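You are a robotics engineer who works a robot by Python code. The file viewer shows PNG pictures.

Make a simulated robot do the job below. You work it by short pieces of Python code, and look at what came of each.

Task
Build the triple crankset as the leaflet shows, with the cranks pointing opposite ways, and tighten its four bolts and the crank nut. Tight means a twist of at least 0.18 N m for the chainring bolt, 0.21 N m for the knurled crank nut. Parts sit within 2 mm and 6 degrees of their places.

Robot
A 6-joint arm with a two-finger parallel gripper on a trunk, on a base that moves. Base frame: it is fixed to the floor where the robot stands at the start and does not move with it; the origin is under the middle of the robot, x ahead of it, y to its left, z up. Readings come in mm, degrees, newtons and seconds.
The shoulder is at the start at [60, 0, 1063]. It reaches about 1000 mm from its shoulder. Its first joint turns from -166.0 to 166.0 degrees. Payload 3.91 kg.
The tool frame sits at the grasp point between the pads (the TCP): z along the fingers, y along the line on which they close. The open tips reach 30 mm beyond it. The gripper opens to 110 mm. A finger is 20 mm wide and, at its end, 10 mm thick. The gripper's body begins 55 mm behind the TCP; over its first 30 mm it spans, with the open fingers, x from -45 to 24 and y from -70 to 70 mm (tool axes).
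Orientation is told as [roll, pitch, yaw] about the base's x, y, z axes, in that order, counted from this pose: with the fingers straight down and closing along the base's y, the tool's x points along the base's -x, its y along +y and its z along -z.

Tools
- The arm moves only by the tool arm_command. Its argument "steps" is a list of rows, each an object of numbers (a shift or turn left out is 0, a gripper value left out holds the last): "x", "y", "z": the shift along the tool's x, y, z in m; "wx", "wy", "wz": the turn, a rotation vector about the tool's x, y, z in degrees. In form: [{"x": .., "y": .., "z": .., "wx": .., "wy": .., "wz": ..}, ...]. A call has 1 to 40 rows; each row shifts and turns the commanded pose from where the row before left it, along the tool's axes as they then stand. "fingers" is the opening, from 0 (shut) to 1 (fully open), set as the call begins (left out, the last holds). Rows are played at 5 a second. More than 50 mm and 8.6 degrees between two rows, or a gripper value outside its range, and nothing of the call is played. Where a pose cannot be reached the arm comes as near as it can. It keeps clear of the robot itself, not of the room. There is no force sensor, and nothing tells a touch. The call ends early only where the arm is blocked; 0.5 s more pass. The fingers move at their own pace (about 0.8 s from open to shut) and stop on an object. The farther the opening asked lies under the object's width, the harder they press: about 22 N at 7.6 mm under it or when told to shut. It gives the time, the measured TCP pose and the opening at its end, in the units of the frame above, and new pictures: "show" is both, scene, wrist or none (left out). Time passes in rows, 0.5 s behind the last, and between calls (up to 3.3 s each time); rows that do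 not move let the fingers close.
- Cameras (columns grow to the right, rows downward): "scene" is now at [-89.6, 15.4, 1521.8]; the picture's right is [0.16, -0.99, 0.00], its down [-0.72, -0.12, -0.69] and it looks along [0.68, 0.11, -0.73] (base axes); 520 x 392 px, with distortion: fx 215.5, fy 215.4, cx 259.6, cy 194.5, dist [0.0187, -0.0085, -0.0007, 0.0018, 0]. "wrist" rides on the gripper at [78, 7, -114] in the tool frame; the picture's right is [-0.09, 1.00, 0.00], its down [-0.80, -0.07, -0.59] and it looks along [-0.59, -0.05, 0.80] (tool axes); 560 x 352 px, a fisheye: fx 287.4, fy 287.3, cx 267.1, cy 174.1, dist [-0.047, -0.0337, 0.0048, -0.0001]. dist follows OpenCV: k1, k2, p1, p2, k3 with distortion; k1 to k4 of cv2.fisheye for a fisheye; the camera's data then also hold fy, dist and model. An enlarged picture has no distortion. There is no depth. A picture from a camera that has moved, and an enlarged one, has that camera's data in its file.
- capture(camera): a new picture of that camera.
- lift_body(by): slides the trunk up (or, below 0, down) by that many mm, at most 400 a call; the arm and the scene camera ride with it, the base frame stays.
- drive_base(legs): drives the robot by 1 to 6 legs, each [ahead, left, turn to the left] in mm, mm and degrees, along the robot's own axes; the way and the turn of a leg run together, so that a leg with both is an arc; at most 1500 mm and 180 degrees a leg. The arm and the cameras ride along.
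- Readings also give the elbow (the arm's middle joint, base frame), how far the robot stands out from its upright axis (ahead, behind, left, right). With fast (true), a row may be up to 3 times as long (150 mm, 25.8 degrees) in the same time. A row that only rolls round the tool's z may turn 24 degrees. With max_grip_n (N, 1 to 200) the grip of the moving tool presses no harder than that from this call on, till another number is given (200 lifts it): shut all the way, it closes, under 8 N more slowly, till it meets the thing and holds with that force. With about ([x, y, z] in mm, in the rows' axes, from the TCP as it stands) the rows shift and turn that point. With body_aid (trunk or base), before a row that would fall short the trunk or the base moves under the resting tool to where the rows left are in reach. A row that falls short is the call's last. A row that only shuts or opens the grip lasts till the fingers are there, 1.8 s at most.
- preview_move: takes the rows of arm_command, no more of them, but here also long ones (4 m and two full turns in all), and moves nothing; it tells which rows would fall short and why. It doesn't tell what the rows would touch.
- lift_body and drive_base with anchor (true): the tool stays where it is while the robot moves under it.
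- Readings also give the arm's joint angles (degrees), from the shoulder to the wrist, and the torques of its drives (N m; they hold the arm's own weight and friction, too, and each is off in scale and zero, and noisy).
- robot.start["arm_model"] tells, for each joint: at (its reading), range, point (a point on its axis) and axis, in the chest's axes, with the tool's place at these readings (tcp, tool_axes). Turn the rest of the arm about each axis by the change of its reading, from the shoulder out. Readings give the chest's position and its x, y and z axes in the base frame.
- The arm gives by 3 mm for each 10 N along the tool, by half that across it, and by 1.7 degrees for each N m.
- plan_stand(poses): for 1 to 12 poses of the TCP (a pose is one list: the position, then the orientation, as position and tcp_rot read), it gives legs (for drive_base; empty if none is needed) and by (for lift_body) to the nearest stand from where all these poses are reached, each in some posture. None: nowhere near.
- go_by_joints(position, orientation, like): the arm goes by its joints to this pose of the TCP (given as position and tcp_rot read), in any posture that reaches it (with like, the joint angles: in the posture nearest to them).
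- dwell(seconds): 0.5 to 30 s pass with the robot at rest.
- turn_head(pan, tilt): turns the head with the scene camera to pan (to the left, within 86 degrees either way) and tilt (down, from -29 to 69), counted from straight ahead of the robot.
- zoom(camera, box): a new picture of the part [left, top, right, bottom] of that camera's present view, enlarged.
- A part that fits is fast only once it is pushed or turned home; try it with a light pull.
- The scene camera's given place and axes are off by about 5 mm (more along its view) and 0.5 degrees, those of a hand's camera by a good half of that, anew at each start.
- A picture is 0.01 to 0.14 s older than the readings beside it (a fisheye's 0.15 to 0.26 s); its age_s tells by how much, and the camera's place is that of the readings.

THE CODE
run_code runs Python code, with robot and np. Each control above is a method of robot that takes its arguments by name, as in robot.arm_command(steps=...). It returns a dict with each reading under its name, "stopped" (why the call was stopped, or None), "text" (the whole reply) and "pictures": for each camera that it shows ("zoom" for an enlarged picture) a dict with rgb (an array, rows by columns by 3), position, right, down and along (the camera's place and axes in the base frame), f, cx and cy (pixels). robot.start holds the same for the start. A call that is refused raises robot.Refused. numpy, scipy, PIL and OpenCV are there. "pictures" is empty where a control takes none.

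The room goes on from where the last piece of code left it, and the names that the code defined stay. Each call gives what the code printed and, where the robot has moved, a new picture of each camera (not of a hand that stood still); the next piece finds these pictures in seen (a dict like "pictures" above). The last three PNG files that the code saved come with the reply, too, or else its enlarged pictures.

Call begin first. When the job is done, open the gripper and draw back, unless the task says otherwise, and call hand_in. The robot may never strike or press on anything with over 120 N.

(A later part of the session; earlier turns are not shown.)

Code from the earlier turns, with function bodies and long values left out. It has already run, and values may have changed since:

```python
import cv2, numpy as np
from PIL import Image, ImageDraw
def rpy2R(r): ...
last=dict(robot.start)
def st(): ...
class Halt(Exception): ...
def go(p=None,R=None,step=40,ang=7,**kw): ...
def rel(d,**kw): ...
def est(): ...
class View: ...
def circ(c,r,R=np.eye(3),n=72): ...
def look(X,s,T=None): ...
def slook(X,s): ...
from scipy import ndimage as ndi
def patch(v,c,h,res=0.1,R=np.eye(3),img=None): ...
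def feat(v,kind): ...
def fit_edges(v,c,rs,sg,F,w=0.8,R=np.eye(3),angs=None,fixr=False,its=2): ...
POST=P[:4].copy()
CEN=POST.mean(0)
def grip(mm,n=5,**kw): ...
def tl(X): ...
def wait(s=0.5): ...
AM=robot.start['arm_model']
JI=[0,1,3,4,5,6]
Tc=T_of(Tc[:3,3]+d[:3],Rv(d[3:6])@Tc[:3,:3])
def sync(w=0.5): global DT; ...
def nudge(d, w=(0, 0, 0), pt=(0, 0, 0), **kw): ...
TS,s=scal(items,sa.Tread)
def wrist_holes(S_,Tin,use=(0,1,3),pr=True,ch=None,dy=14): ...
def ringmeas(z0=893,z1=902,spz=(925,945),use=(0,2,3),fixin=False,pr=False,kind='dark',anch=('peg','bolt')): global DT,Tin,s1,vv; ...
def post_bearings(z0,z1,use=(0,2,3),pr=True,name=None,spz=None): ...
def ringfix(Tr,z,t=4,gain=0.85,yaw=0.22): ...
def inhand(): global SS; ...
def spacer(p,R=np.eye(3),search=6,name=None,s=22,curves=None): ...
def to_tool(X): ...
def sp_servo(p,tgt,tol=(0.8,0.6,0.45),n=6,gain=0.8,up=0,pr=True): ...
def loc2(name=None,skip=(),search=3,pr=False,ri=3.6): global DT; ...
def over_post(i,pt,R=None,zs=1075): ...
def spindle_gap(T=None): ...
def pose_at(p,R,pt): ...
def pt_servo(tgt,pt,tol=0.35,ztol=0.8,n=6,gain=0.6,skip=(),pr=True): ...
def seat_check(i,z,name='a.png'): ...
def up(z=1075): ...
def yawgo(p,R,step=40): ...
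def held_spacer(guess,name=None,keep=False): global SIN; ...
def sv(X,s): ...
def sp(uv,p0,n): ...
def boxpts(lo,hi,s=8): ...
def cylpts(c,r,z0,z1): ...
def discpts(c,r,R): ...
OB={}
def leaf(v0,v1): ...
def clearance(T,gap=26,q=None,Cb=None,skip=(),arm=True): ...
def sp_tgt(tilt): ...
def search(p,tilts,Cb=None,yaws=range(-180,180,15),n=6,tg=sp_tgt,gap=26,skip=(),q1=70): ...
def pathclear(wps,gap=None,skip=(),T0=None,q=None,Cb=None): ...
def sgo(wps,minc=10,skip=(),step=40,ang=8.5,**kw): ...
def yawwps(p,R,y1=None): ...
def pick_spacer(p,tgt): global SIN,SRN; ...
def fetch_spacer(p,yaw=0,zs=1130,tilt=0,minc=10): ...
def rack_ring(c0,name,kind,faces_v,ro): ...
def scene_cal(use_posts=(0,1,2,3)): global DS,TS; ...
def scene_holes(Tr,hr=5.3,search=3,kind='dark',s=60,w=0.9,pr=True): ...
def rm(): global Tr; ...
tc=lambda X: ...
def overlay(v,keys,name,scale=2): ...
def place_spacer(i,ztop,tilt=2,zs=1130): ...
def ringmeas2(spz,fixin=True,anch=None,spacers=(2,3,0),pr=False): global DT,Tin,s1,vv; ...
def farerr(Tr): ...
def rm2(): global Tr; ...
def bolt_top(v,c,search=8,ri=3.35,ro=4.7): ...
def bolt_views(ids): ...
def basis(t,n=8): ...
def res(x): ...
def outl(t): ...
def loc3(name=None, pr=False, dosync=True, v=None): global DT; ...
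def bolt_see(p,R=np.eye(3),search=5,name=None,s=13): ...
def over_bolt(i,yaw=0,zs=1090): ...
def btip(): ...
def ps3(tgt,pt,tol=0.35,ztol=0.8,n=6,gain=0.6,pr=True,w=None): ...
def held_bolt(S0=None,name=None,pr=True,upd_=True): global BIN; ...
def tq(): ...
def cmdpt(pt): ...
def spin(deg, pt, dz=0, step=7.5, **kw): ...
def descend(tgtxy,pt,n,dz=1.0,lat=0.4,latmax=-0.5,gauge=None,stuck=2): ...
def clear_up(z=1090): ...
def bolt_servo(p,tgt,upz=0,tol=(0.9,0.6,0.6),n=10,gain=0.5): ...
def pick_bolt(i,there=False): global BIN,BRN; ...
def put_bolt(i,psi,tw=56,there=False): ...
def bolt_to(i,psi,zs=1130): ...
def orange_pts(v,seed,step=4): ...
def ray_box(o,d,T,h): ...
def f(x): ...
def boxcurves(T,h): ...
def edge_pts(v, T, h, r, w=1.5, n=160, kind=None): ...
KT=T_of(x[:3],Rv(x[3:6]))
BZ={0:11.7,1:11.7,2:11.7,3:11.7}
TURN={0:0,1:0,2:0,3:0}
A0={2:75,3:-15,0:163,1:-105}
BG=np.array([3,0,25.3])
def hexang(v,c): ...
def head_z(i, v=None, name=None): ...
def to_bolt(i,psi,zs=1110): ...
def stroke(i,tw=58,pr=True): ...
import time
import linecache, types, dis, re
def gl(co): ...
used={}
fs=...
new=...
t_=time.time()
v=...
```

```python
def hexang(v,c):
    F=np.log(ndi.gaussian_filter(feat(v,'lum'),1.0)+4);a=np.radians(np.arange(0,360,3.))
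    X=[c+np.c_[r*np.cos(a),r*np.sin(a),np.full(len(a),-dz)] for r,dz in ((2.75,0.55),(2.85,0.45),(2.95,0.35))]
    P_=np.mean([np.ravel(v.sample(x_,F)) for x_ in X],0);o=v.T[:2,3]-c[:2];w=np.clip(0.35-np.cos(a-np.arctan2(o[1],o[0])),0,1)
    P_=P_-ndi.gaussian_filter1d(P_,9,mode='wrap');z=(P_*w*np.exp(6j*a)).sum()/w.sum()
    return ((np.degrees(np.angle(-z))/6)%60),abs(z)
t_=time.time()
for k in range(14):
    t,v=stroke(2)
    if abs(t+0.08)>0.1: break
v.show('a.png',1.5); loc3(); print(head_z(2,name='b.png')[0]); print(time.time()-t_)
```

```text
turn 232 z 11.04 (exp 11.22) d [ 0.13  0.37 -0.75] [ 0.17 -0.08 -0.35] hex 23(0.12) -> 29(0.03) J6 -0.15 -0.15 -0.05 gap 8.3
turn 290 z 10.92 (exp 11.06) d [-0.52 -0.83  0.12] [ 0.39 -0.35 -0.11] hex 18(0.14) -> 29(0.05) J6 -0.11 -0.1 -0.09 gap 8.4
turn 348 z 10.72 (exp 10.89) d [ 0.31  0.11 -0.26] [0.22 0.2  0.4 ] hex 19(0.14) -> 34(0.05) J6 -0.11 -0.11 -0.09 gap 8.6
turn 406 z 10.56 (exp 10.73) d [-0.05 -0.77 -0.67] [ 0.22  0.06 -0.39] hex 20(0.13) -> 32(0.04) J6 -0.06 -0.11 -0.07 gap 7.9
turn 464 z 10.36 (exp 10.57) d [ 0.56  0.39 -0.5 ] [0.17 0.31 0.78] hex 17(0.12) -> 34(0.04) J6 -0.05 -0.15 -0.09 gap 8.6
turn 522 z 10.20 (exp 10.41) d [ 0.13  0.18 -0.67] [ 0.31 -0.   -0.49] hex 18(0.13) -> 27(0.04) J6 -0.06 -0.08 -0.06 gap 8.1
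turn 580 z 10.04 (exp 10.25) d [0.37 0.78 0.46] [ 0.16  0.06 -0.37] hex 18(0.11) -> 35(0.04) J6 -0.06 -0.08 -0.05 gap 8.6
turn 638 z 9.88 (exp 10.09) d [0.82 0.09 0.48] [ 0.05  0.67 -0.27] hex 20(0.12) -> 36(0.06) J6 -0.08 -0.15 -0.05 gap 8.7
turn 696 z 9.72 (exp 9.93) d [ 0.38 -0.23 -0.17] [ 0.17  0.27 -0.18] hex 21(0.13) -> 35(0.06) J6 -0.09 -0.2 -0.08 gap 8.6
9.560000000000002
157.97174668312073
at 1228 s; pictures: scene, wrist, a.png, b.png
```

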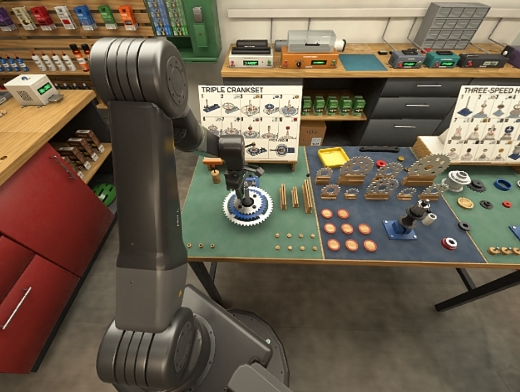

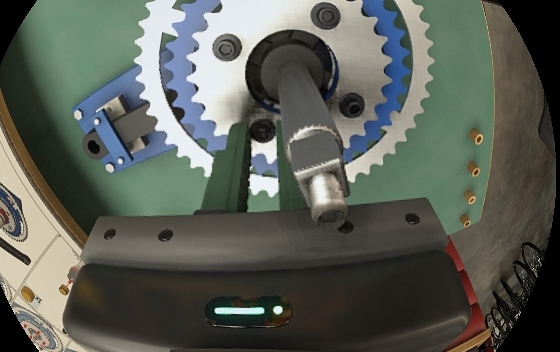

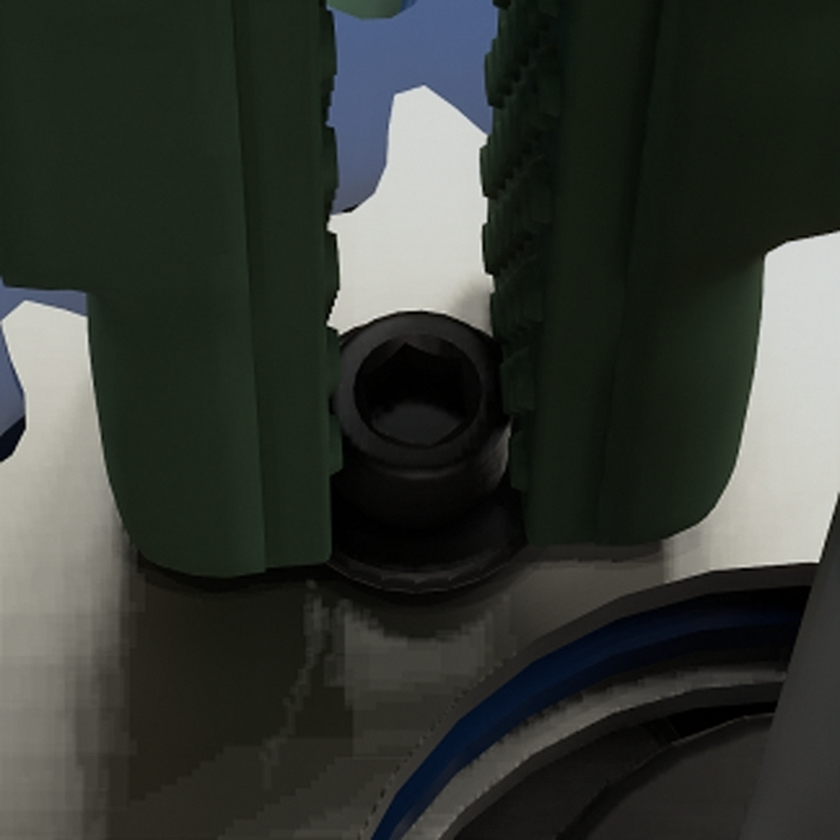

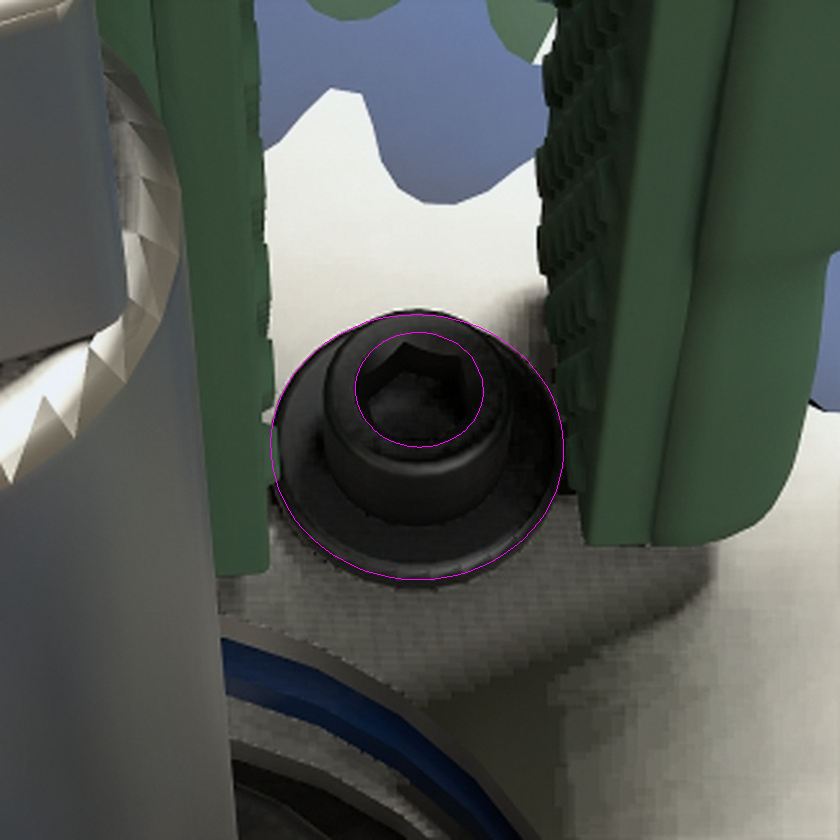

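```python
def tq6(n=6):
    a=[]
    for k in range(n): wait(0.5); a.append(tq()[-1])
    return np.mean(a),np.std(a)
print(tq6())
def stroke(i,tw=58,pr=True,final=False):
    loc3();d=POST[i]+[0,0,BZ[i]]-tl(BG)
    for k in range(4):
        if np.hypot(*d[:2])<1.0 and -1.2<d[2]<0.5: break
        nudge(d*0.5,pt=BG);loc3();d=POST[i]+[0,0,BZ[i]]-tl(BG)
    else: raise Halt('off the bolt %s'%d)
    pt=to_tool(POST[i]+[0,0,BZ[i]]);z,v=head_z(i);ZL[i].append(z)
    if len(ZL[i])>1 and z<9.0 and ZL[i][-2]-z<0.07: print('seated, z',z);return None,v
    grip(0,4)
    if not 7.5<last['finger_gap']<9.6: st();raise Halt('gap')
    spin(tw,pt,dz=-tw/360,step=8.4);t1=tq();t6=tq6(5) if z<9.1 else (t1[-1],0)
    grip(15,3);spin(-tw,pt,step=8.4,);t2=tq();nudge(d*0.3,pt=BG) if np.linalg.norm(d)>0.6 else None
    BZ[i]=max(BZ[i]-tw/360,8.5);TURN[i]+=tw
    if pr: print('turn %d z %.2f (exp %.2f) d'%(TURN[i],z,BZ[i]+tw/360),d,'J6 %.2f+-%.2f'%t6,t2[-1])
    return t6[0],v
ZL={i:[] for i in range(4)}
def run_down(i,n=24):
    for k in range(n):
        t,v=stroke(i)
        if t is None: break
    loc3();print(head_z(i,name='b.png')[0])
run_down(2,12)
```

```text
(np.float64(-0.09499999999999999), np.float64(0.0050000000000000044))
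turn 754 z 9.56 (exp 9.77) d [ 0.55  0.54 -0.71] J6 -0.08+-0.00 -0.06
turn 812 z 9.36 (exp 9.61) d [-0.25 -0.58  0.27] J6 -0.10+-0.00 -0.06
turn 870 z 9.24 (exp 9.44) d [ 0.22  0.4  -1.17] J6 -0.11+-0.00 -0.1
turn 928 z 9.00 (exp 9.28) d [ 0.83 -0.38 -0.72] J6 -0.10+-0.04 -0.07
turn 986 z 8.84 (exp 9.12) d [0.   0.53 0.12] J6 -0.12+-0.02 -0.09
turn 1044 z 8.72 (exp 8.96) d [-0.18  0.26 -0.82] J6 -0.05+-0.00 -0.15
turn 1102 z 8.60 (exp 8.80) d [-0.24  0.32 -1.04] J6 -0.10+-0.05 -0.07
seated, z 8.680000000000001
8.680000000000001
at 1296 s; pictures: scene, wrist, b.png
```

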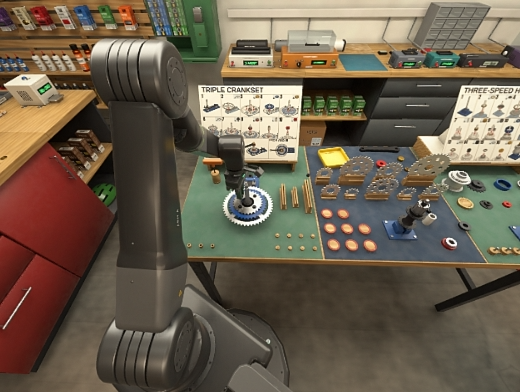

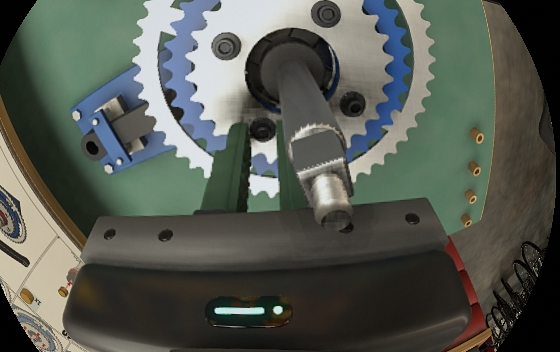

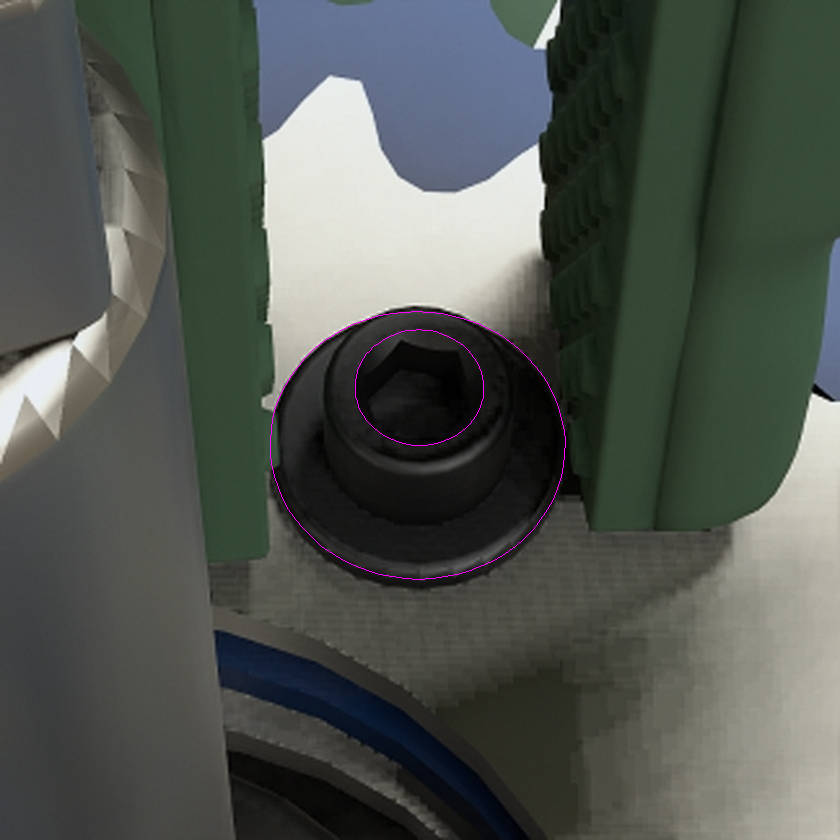

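```python
def socket_img(i,v=None,h=5.5):
    c=POST[i]+[0,0,ZL[i][-1]-0.6];v=v or look(c,12);P_,g=patch(v,c,h,0.03,img=feat(v,'lum'))
    a=np.log(ndi.gaussian_filter(P_.astype(np.float32),2)+3);m=np.hypot(*np.meshgrid(g,g))<4.2;lo,hi=np.percentile(a[m],[1,99])
    return (np.clip((a-lo)/(hi-lo),0,1)*255).astype(np.uint8)[::-1,::-1]   # +u up, +v left
def test_stroke(i,tw=30):
    loc3();a=socket_img(i);h0=hexang(look(POST[i]+[0,0,8],12),POST[i]+[0,0,ZL[i][-1]]);pt=to_tool(POST[i]+[0,0,BZ[i]])
    grip(0,4);spin(tw,pt,step=8.4);t1=tq();grip(15,3);spin(-tw,pt,step=8.4);loc3();b=socket_img(i);h1=hexang(look(POST[i]+[0,0,8],12),POST[i]+[0,0,ZL[i][-1]])
    Image.fromarray(np.hstack([a,b])).save('t.png');print('hex',h0,h1,t1,head_z(i)[0])
test_stroke(2)
```

```text
hex (np.float64(26.5732503952452), np.float64(0.14742682864059334)) (np.float64(59.56902937666238), np.float64(0.167725443777199)) [ -0.38 -21.07   0.37  -7.73  -0.51  -0.75  -0.12] 8.680000000000001
at 1302 s; pictures: scene, wrist, t.png
```

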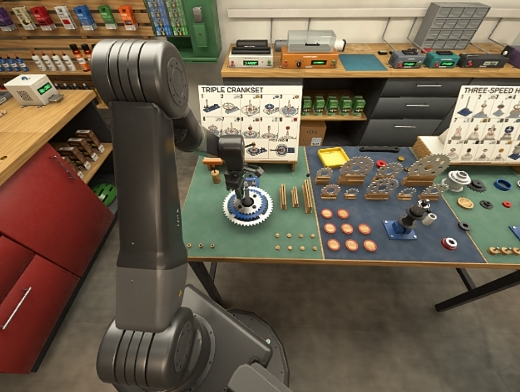

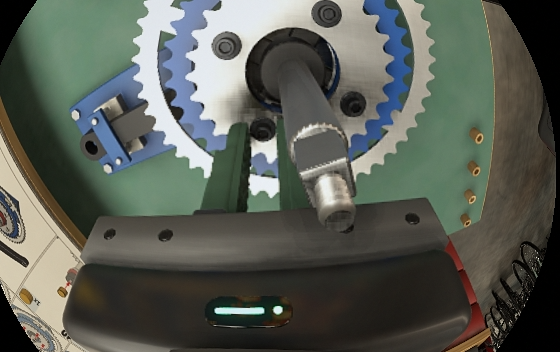

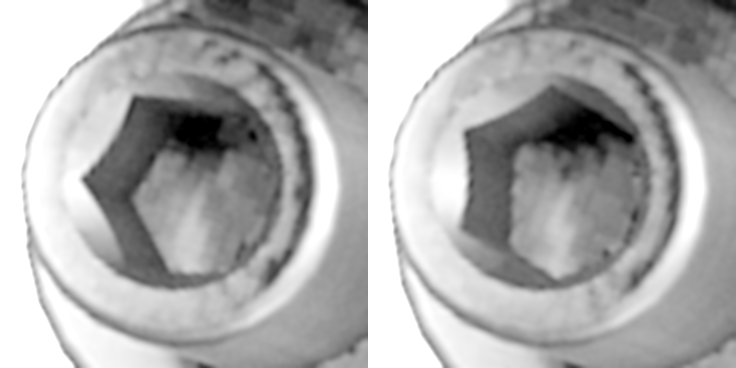

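```python
def head_z2(i,v=None,name=None):
    v=v or look(POST[i]+[0,0,BZ[i]-3],14);F=np.log(ndi.gaussian_filter(feat(v,'lum'),1.0)+3)
    o=v.T[:2,3]-POST[i][:2];a0=np.arctan2(o[1],o[0]);zs=np.arange(6,13.5,0.04);out=[]
    for r,dz,angs,w in ((3.285,0,np.linspace(-60,60,31)+180,0.12),(3.285,0,np.linspace(-50,50,31),0.12),(4.85,0.35,np.linspace(-22,22,15)+180,0.12),(7.75,6.3,np.r_[np.linspace(110,140,12),np.linspace(220,250,12)],0.12)):
        a=a0+np.radians(angs);U=np.c_[np.cos(a),np.sin(a),0*a];sc=[]
        for z in zs:
            c=POST[i]+[0,0,z-dz];sc.append(np.clip(np.ravel(v.sample(c+U*(r+w),F)-v.sample(c+U*(r-w),F)),-9,9).mean())
        sc=np.array(sc);out.append(zs[int(np.argmax(sc))])
    return np.array(out)
loc3(); print(head_z2(2))
v=look(POST[2]+[0,0,4],11)
a=np.log(v.rgb.astype(np.float32)+4); a=(a-np.log(4))/(np.log(259)-np.log(4))*255; v.rgb=a.astype(np.uint8); c=POST[2]+[0,0,8.6]
v.show('a.png',2,curves=[circ(c,3.285),circ(POST[2]+[0,0,1],7.75)])
```

```text
[11.24  6.6   8.56  8.52]
at 1302 s; pictures: scene, wrist, a.png
```

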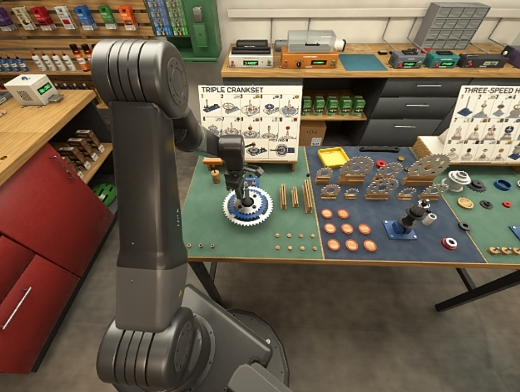

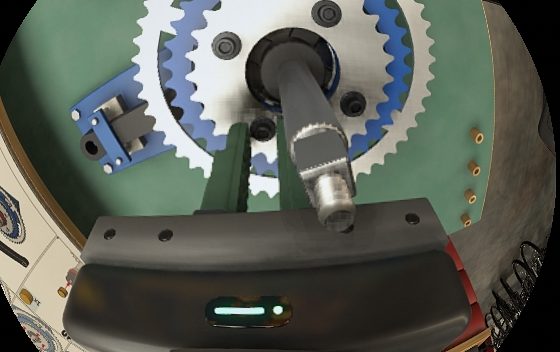

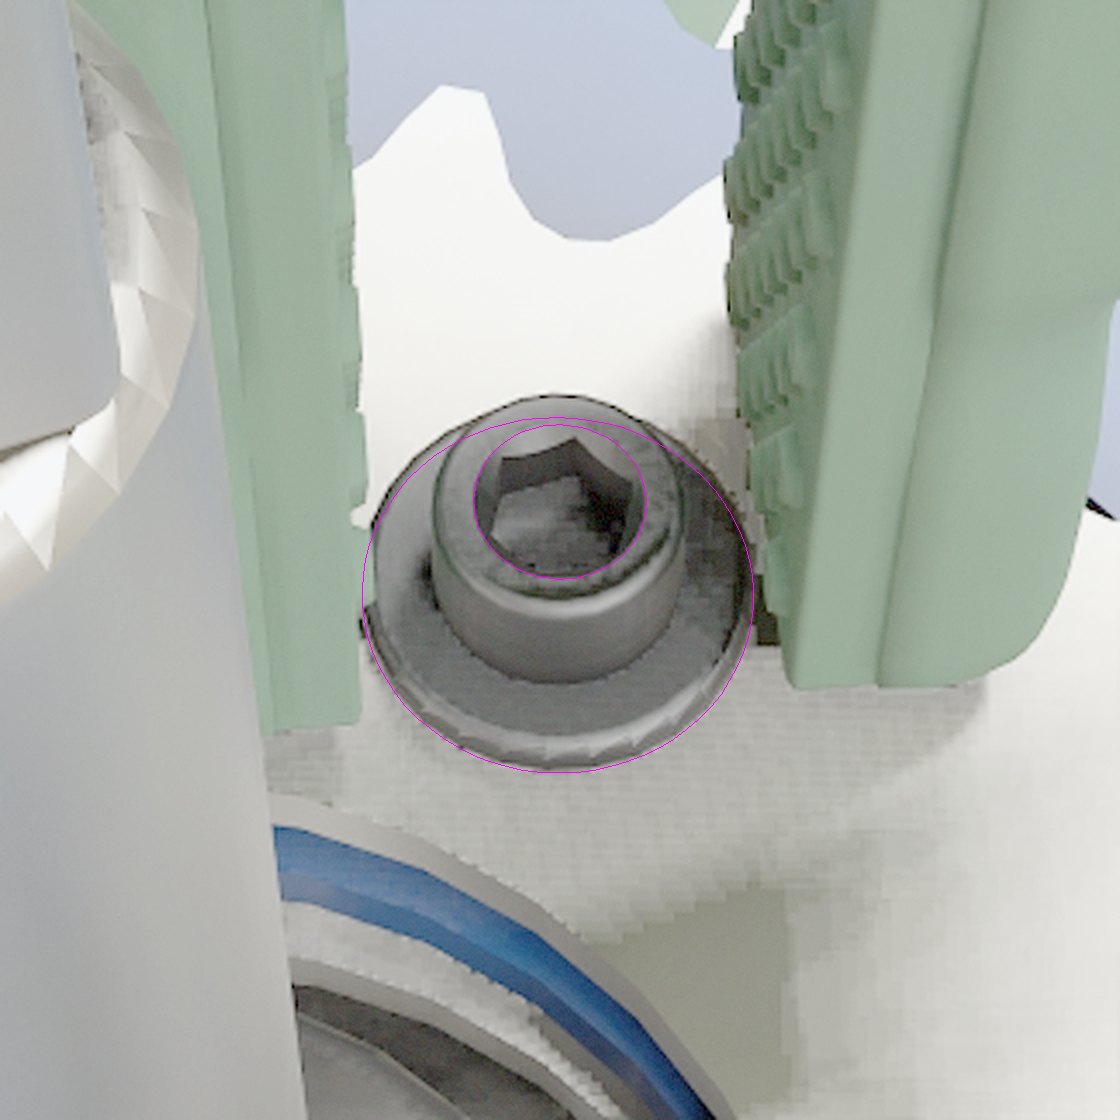

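```python
def hexm(i):
    v=look(POST[i]+[0,0,BZ[i]-1],12);z=head_z(i,v)[0];return hexang(v,POST[i]+[0,0,z])[0],z
def snug(i,tw=44,n=10):
    for k in range(n):
        loc3();d=POST[i]+[0,0,BZ[i]]-tl(BG)
        for j in range(4):
            if np.hypot(*d[:2])<1.0 and -1.2<d[2]<0.4: break
            nudge(d*0.5,pt=BG);loc3();d=POST[i]+[0,0,BZ[i]]-tl(BG)
        h0,z=hexm(i);a=socket_img(i);pt=to_tool(POST[i]+[0,0,BZ[i]])
        grip(0,4);spin(tw,pt,step=8.4);t1=tq();grip(15,3);spin(-tw,pt,step=8.4);loc3();h1,z1=hexm(i);b=socket_img(i)
        dh=(h0-h1+8)%60-8;TURN[i]+=dh;BZ[i]=max(BZ[i]-dh/360,8.4);print('hex %.0f -> %.0f turned %.0f z %.2f J6 %.2f'%(h0,h1,dh,z1,t1[-1]))
        Image.fromarray(np.hstack([a,b])).save('t.png')
        if dh<12: return True
snug(2)
```

```text
hex 59 -> 23 turned 36 z 8.64 J6 -0.10
hex 23 -> 38 turned 46 z 8.72 J6 -0.08
hex 37 -> 12 turned 25 z 8.76 J6 -0.15
hex 12 -> 50 turned 22 z 8.72 J6 -0.09
hex 51 -> 49 turned 2 z 8.72 J6 -0.01
at 1338 s; pictures: scene, wrist, t.png
```

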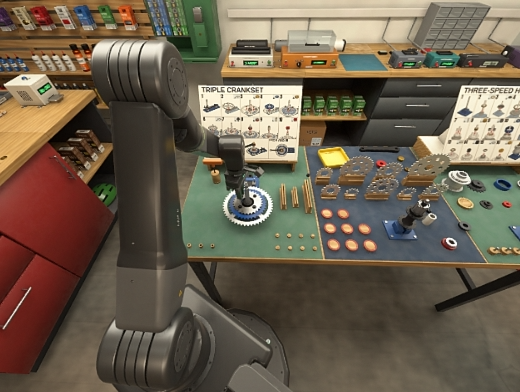

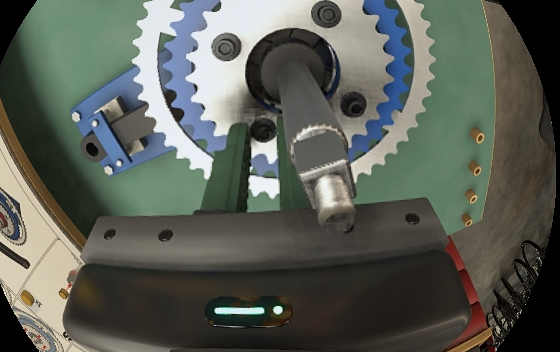

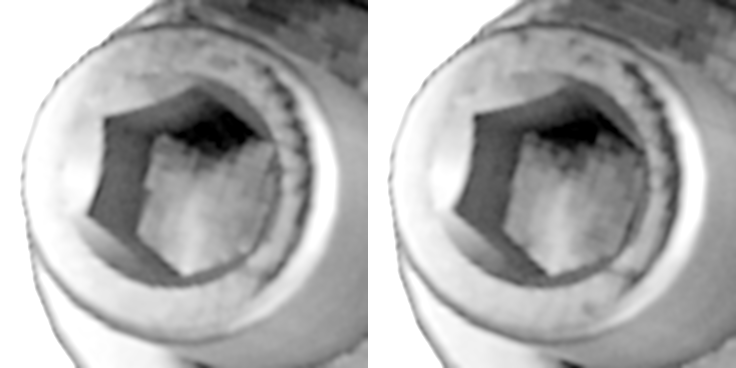

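```python
def bolt_xy(i,z):
    c=POST[i]+[0,0,z-6.4];v=look(c,14);F=ndi.gaussian_filter(feat(v,'lum'),0.6)
    o=v.T[:2,3]-c[:2];a0=np.degrees(np.arctan2(o[1],o[0]))
    c2,rs,inf=fit_edges(v,c,[7.75],[1],F,0.8,angs=a0+np.r_[np.arange(70,150,3),np.arange(210,290,3)],fixr=True,its=3)
    return c2-c,inf
loc3(pr=True)
for i in (0,1,3): print(i,bolt_xy(i,11.6))
print(2,bolt_xy(2,8.6))
rel([0,0,40],step=10); loc3(pr=True)
for i in (0,1,3): print(i,bolt_xy(i,11.6))
print(2,bolt_xy(2,8.6))
s1=slook([CEN[0],CEN[1],907],60); s1.T=TS; s1.show('a.png',2)
```

```text
loc3 n 292 e 0.021 shift [-0.08 -0.38  0.38] [ 0.37 -0.39  0.01]
0 (array([0.06, 0.2 , 0.  ]), {'rms': 0.027, 'n': 54})
1 (array([0.14, 0.06, 0.  ]), {'rms': 0.011, 'n': 54})
3 (array([0.12, 0.12, 0.  ]), {'rms': 0.018, 'n': 50})
2 (array([0.1 , 0.12, 0.  ]), {'rms': 0.01, 'n': 20})
loc3 n 308 e 0.022 shift [-0.91  0.05  0.2 ] [ 0.43 -0.33 -0.02]
0 (array([0.05, 0.2 , 0.  ]), {'rms': 0.022, 'n': 53})
1 (array([0.1 , 0.07, 0.  ]), {'rms': 0.01, 'n': 54})
3 (array([0.12, 0.12, 0.  ]), {'rms': 0.018, 'n': 48})
2 (array([0.09, 0.12, 0.  ]), {'rms': 0.015, 'n': 54})
at 1340 s; pictures: scene, wrist, a.png
```

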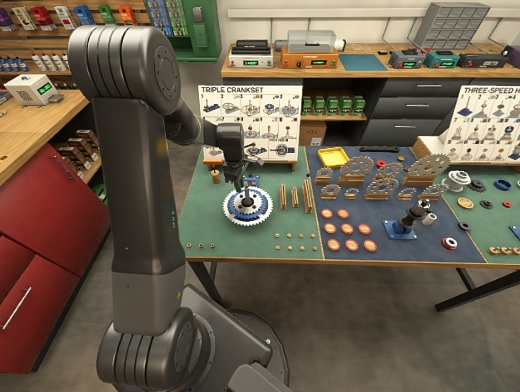

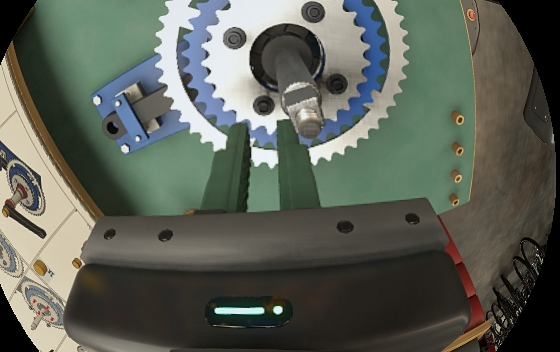

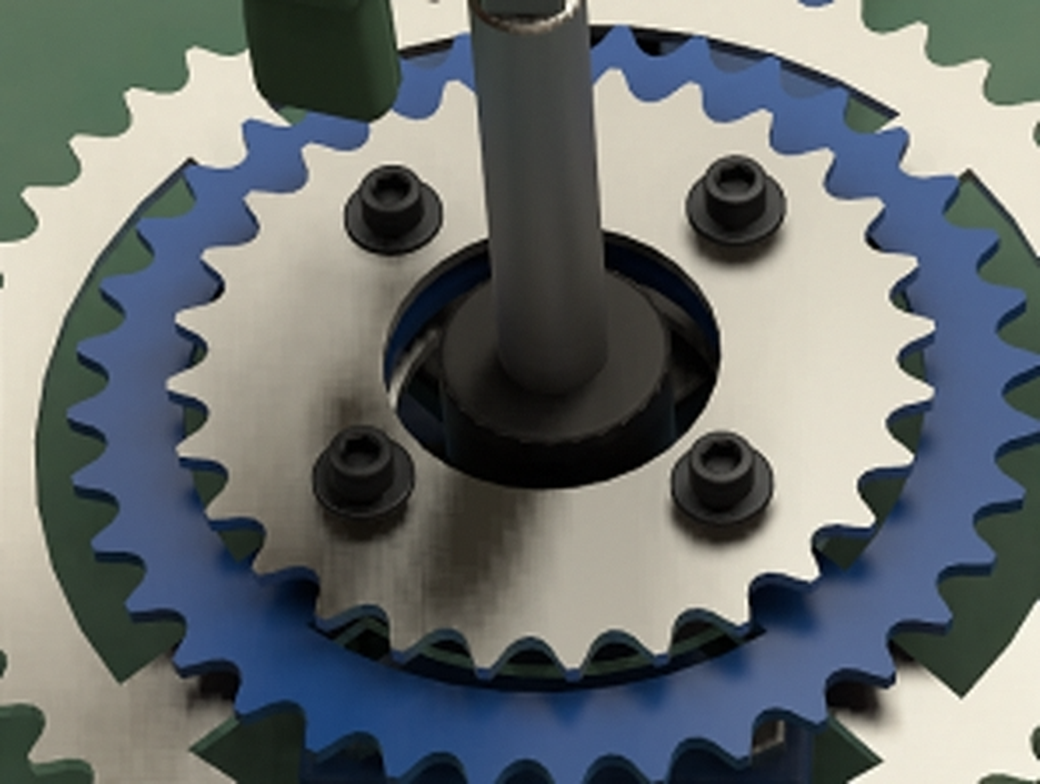

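```python
def stroke(i,tw=58,pr=True):
    loc3();d=POST[i]+[0,0,BZ[i]]-tl(BG)
    for k in range(5):
        if np.hypot(*d[:2])<1.0 and -1.2<d[2]<0.5: break
        nudge(d*0.5,pt=BG);loc3();d=POST[i]+[0,0,BZ[i]]-tl(BG)
    else: raise Halt('off the bolt %s'%d)
    pt=to_tool(POST[i]+[0,0,BZ[i]]);z,v=head_z(i);ZL[i].append(z)
    if abs(z-BZ[i])<0.8: BZ[i]=0.5*(BZ[i]+z+0.1)
    if z<8.85: return None
    grip(0,4)
    if not 7.4<last['finger_gap']<9.6: st();raise Halt('gap')
    spin(tw,pt,dz=-tw/360,step=8.4)
    grip(15,3);spin(-tw,pt,step=8.4,);nudge(d*0.3,pt=BG) if np.linalg.norm(d)>0.6 else None
    BZ[i]=max(BZ[i]-tw/360,8.5);TURN[i]+=tw
    return z
def run_down(i,n=22):
    for k in range(n):
        if stroke(i) is None: break
    print('heights',np.round(ZL[i],2),'turned',TURN[i])
t_=time.time()
clear_up(1110); to_bolt(1,A0[1]); run_down(1,10); print(time.time()-t_)
```

```text
path clear (60, 'spindle', array([ 544.,   39., 1110.])) joint margin 47 ik 0
path clear (115, 'racks', array([502.,  -5., 990.])) joint margin 59 ik 0
gap 6.735370789961173
at bolt [-0.32  0.03  0.03]
heights [11.32 11.16 10.96 10.8  10.64 10.52 10.32 10.12 10.    9.8 ] turned 580
167.46777391433716
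at 1434 s; pictures: scene, wrist, 3138_zoom.png, 3146_zoom.png, 3147_zoom.png
```

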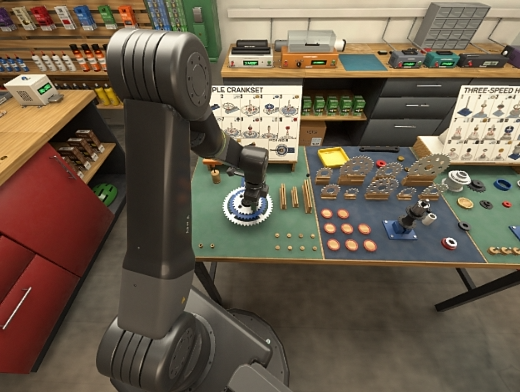

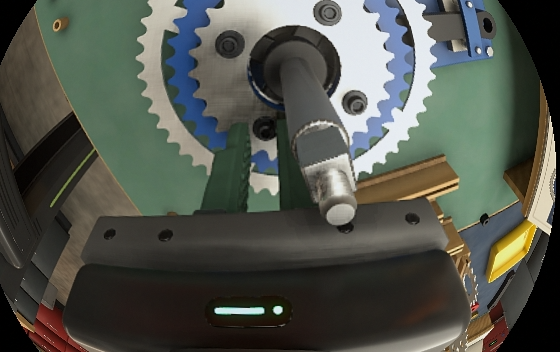

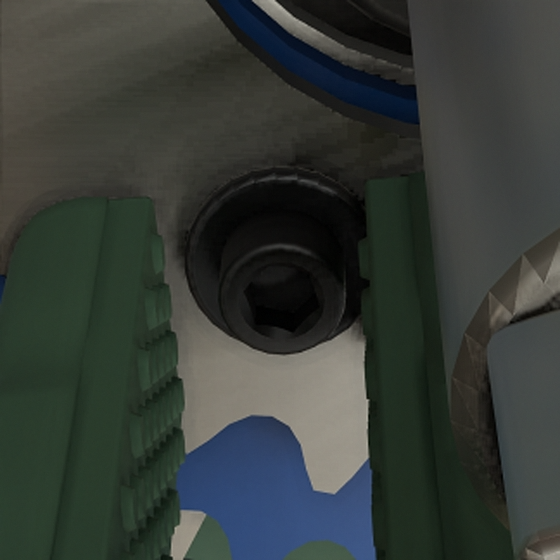

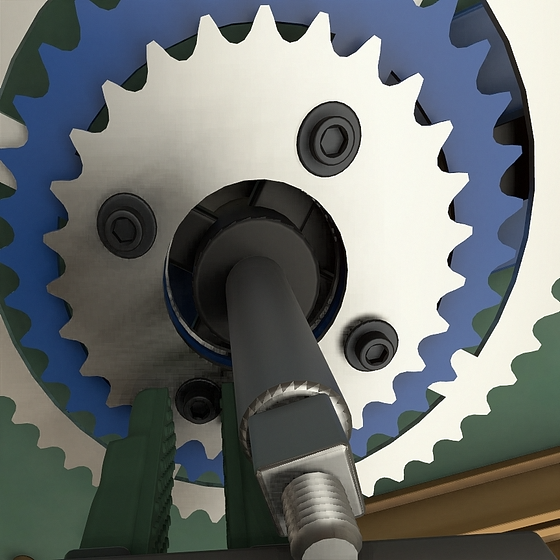

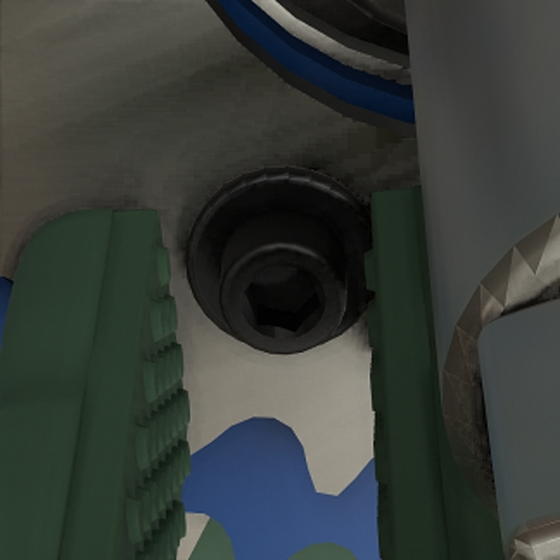

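```python
run_down(1,9); snug(1,n=10); loc3(pr=True); print(TURN)
```

```text
heights [11.32 11.16 10.96 10.8  10.64 10.52 10.32 10.12 10.    9.8   9.6   9.48  9.28  9.16  9.04  8.8 ] turned 870
hex 37 -> 47 turned 50 z 8.68 J6 -0.12
hex 47 -> 6 turned 40 z 8.64 J6 -0.10
hex 7 -> 28 turned 38 z 8.56 J6 -0.12
hex 30 -> 41 turned 49 z 8.64 J6 -0.08
hex 41 -> 54 turned 47 z 8.52 J6 -0.11
hex 54 -> 30 turned 24 z 8.48 J6 -0.08
hex 31 -> 42 turned 49 z 8.48 J6 -0.08
hex 42 -> 55 turned 46 z 8.40 J6 -0.08
hex 56 -> 39 turned 17 z 8.48 J6 -0.04
hex 39 -> 8 turned 31 z 8.48 J6 -0.07
loc3 n 291 e 0.026 shift [ 0.11 -0.53  0.98] [ 0.13 -0.12  0.06]
{0: 0, 1: np.float64(1262.3242229379382), 2: np.float64(1233.3937633808223), 3: 0}
at 1545 s; pictures: scene, wrist, t.png
```

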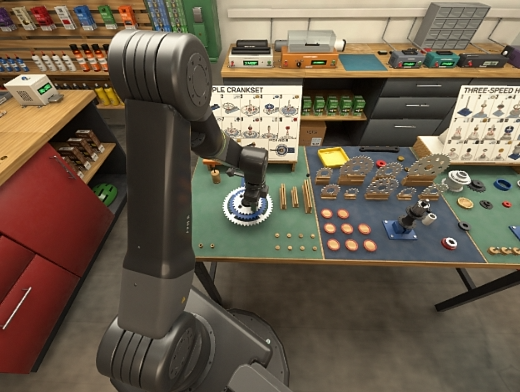

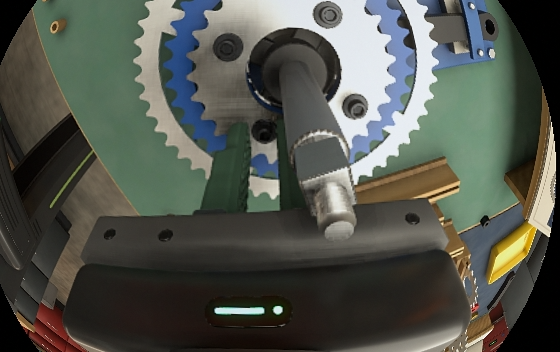

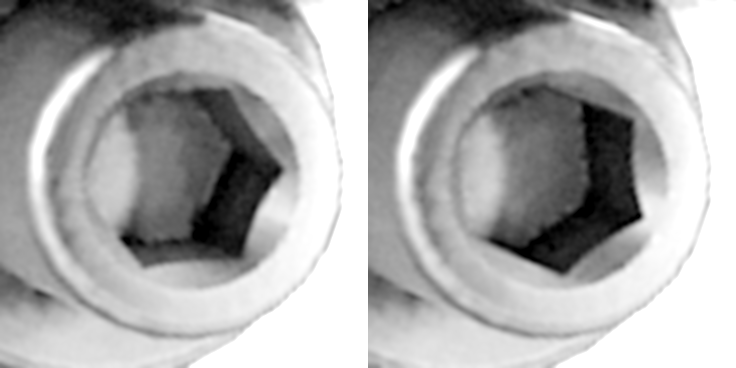

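```python
snug(1,n=5); loc3(pr=True); print(TURN)
```

```text
hex 9 -> 60 turned 9 z 8.36 J6 -0.04
loc3 n 290 e 0.026 shift [ 0.91 -0.46  1.72] [0.03 0.   0.07]
{0: 0, 1: np.float64(1271.1785963115124), 2: np.float64(1233.3937633808223), 3: 0}
at 1556 s; pictures: scene, wrist, t.png
```

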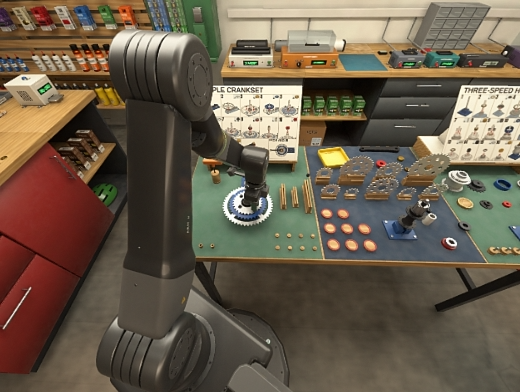

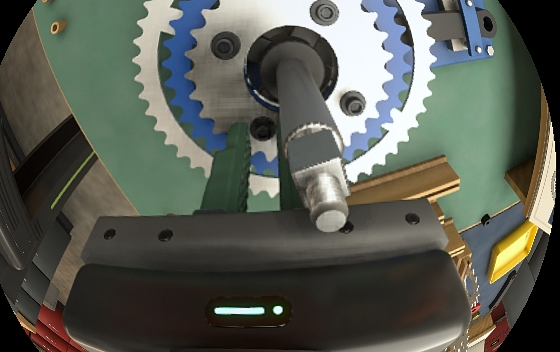

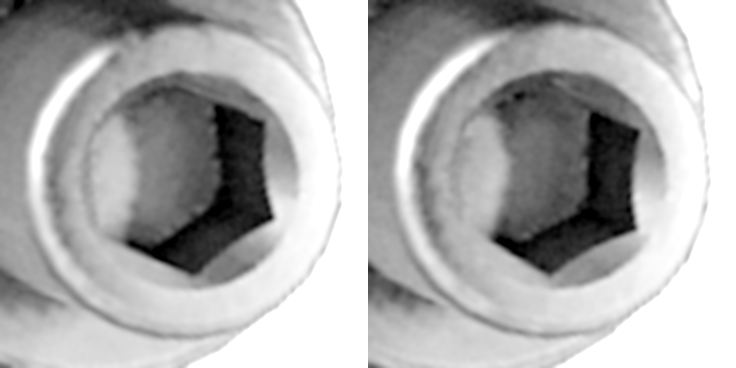

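```python
rel([0,0,30],step=10); clear_up(1110); BZ[3]=12.3; to_bolt(3,A0[3]); run_down(3,23); head_z(3,name='b.png')
```

```text
path clear (61, 'spindle', array([ 518.,   -5., 1110.])) joint margin 44 ik 0
path clear (110, 'racks', array([560.,  -3., 990.])) joint margin 52 ik 0
gap 6.864311788908292
at bolt [-0.41 -0.13  0.24]
heights [12.28 12.08 11.88 11.72 11.56 11.44 11.28 11.08 10.96 10.76 10.56 10.44 10.24 10.12  9.96  9.76  9.64  9.4   9.28  9.12  8.96  8.8 ] turned 1218
at 1738 s; pictures: scene, wrist, b.png
```

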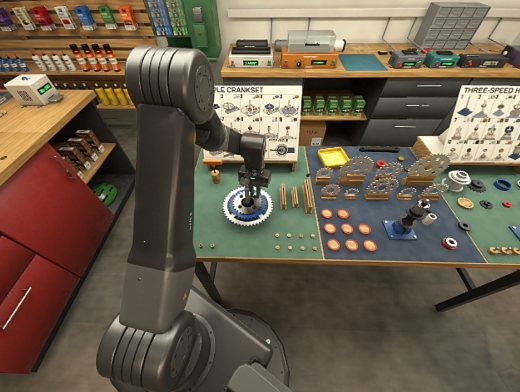

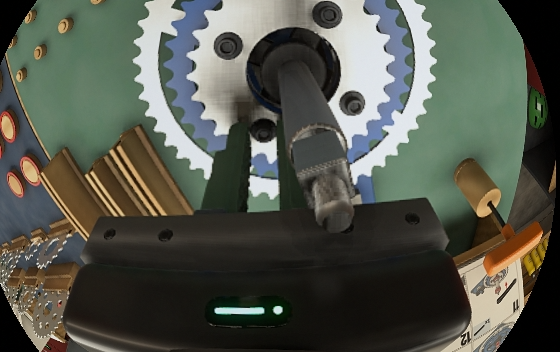

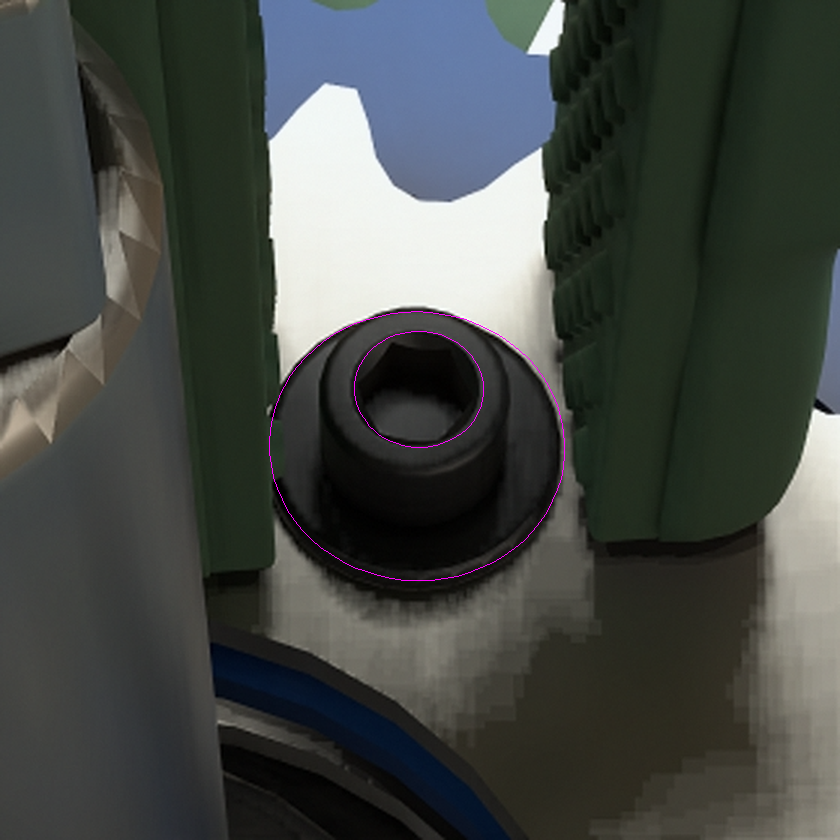

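```python
snug(3,n=8); loc3(pr=True)
rel([0,0,30],step=10); clear_up(1110); BZ[0]=12.3; to_bolt(0,A0[0]); run_down(0,12); head_z(0,name='b.png')
```

```text
hex 8 -> 24 turned 43 z 8.76 J6 -0.08
hex 24 -> 7 turned 17 z 8.68 J6 -0.05
hex 7 -> 48 turned 20 z 8.76 J6 -0.13
hex 47 -> 19 turned 28 z 8.64 J6 0.02
hex 18 -> 19 turned -1 z 8.60 J6 -0.01
loc3 n 290 e 0.022 shift [-0.38  0.92  0.66] [-0.03  0.01  0.04]
path clear (60, 'spindle', array([ 551.,    7., 1110.])) joint margin 5 ik 0
path clear (161, 'racks', array([500.,  53., 990.])) joint margin 5 ik 0
gap 6.910987622467414
at bolt [-0.03  0.36 -0.02]
heights [7.4] turned 0
at 1797 s; pictures: scene, wrist, t.png, b.png
```

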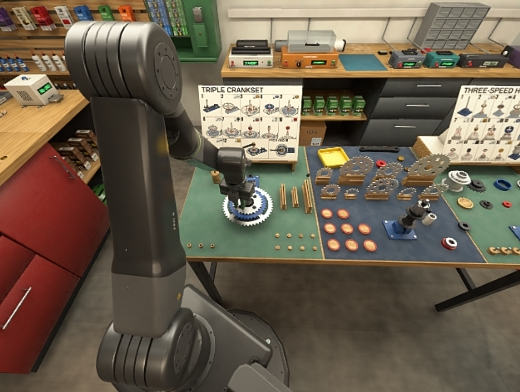

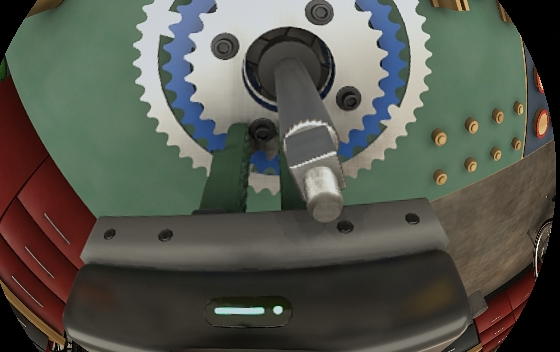

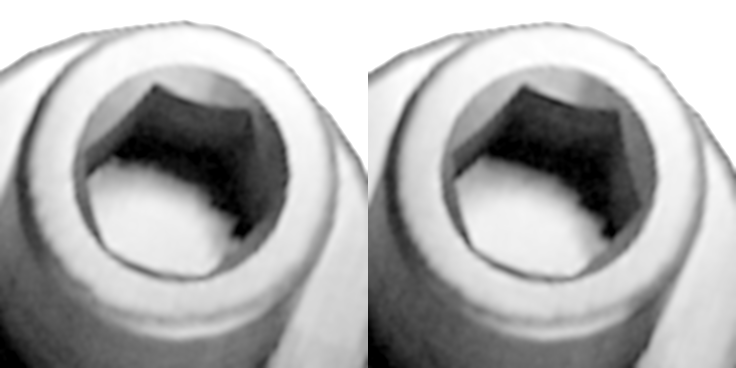

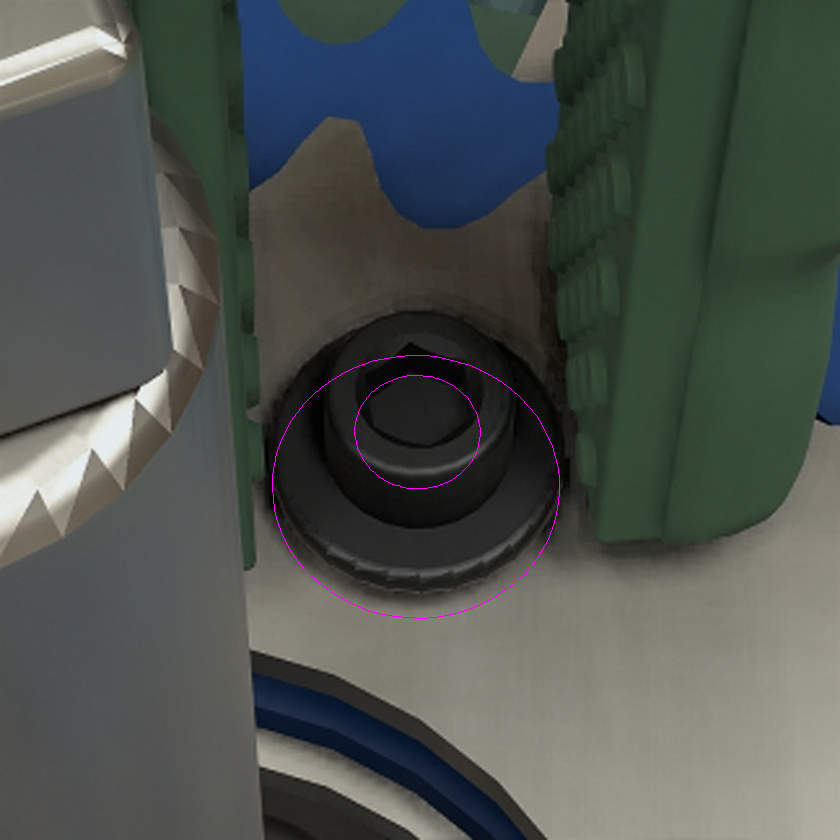

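```python
def head_z(i,v=None,name=None):
    v=v or look(POST[i]+[0,0,BZ[i]-3],14);F=np.log(ndi.gaussian_filter(feat(v,'lum'),0.8)+4)
    o=v.T[:2,3]-POST[i][:2];a0=np.arctan2(o[1],o[0]);zs=np.arange(BZ[i]-1.2,BZ[i]+1.3,0.04);sc=[]
    a=a0+np.pi+np.radians(np.linspace(-22,22,15));U=np.c_[np.cos(a),np.sin(a),0*a]
    for z in zs:
        c=POST[i]+[0,0,z-0.35];sc.append((v.sample(c+U*4.95,F)-v.sample(c+U*4.7,F)).mean())
    z=zs[int(np.argmax(sc))]
    if name: c=POST[i]+[0,0,z];v.show(name,1.5,curves=[circ(c,3.28),circ(c-[0,0,6.2],7.75)])
    return z,v
ZL[0]=[]; run_down(0,23); head_z(0,name='b.png')
```

```text
heights [12.02 11.85 11.68 11.53 11.44 11.26 11.07 10.9  10.73 10.56 10.43 10.32 10.11  9.94  9.72  9.61  9.42  9.17  9.08  8.93  8.7 ] turned 1160
at 1942 s; pictures: scene, wrist, b.png
```

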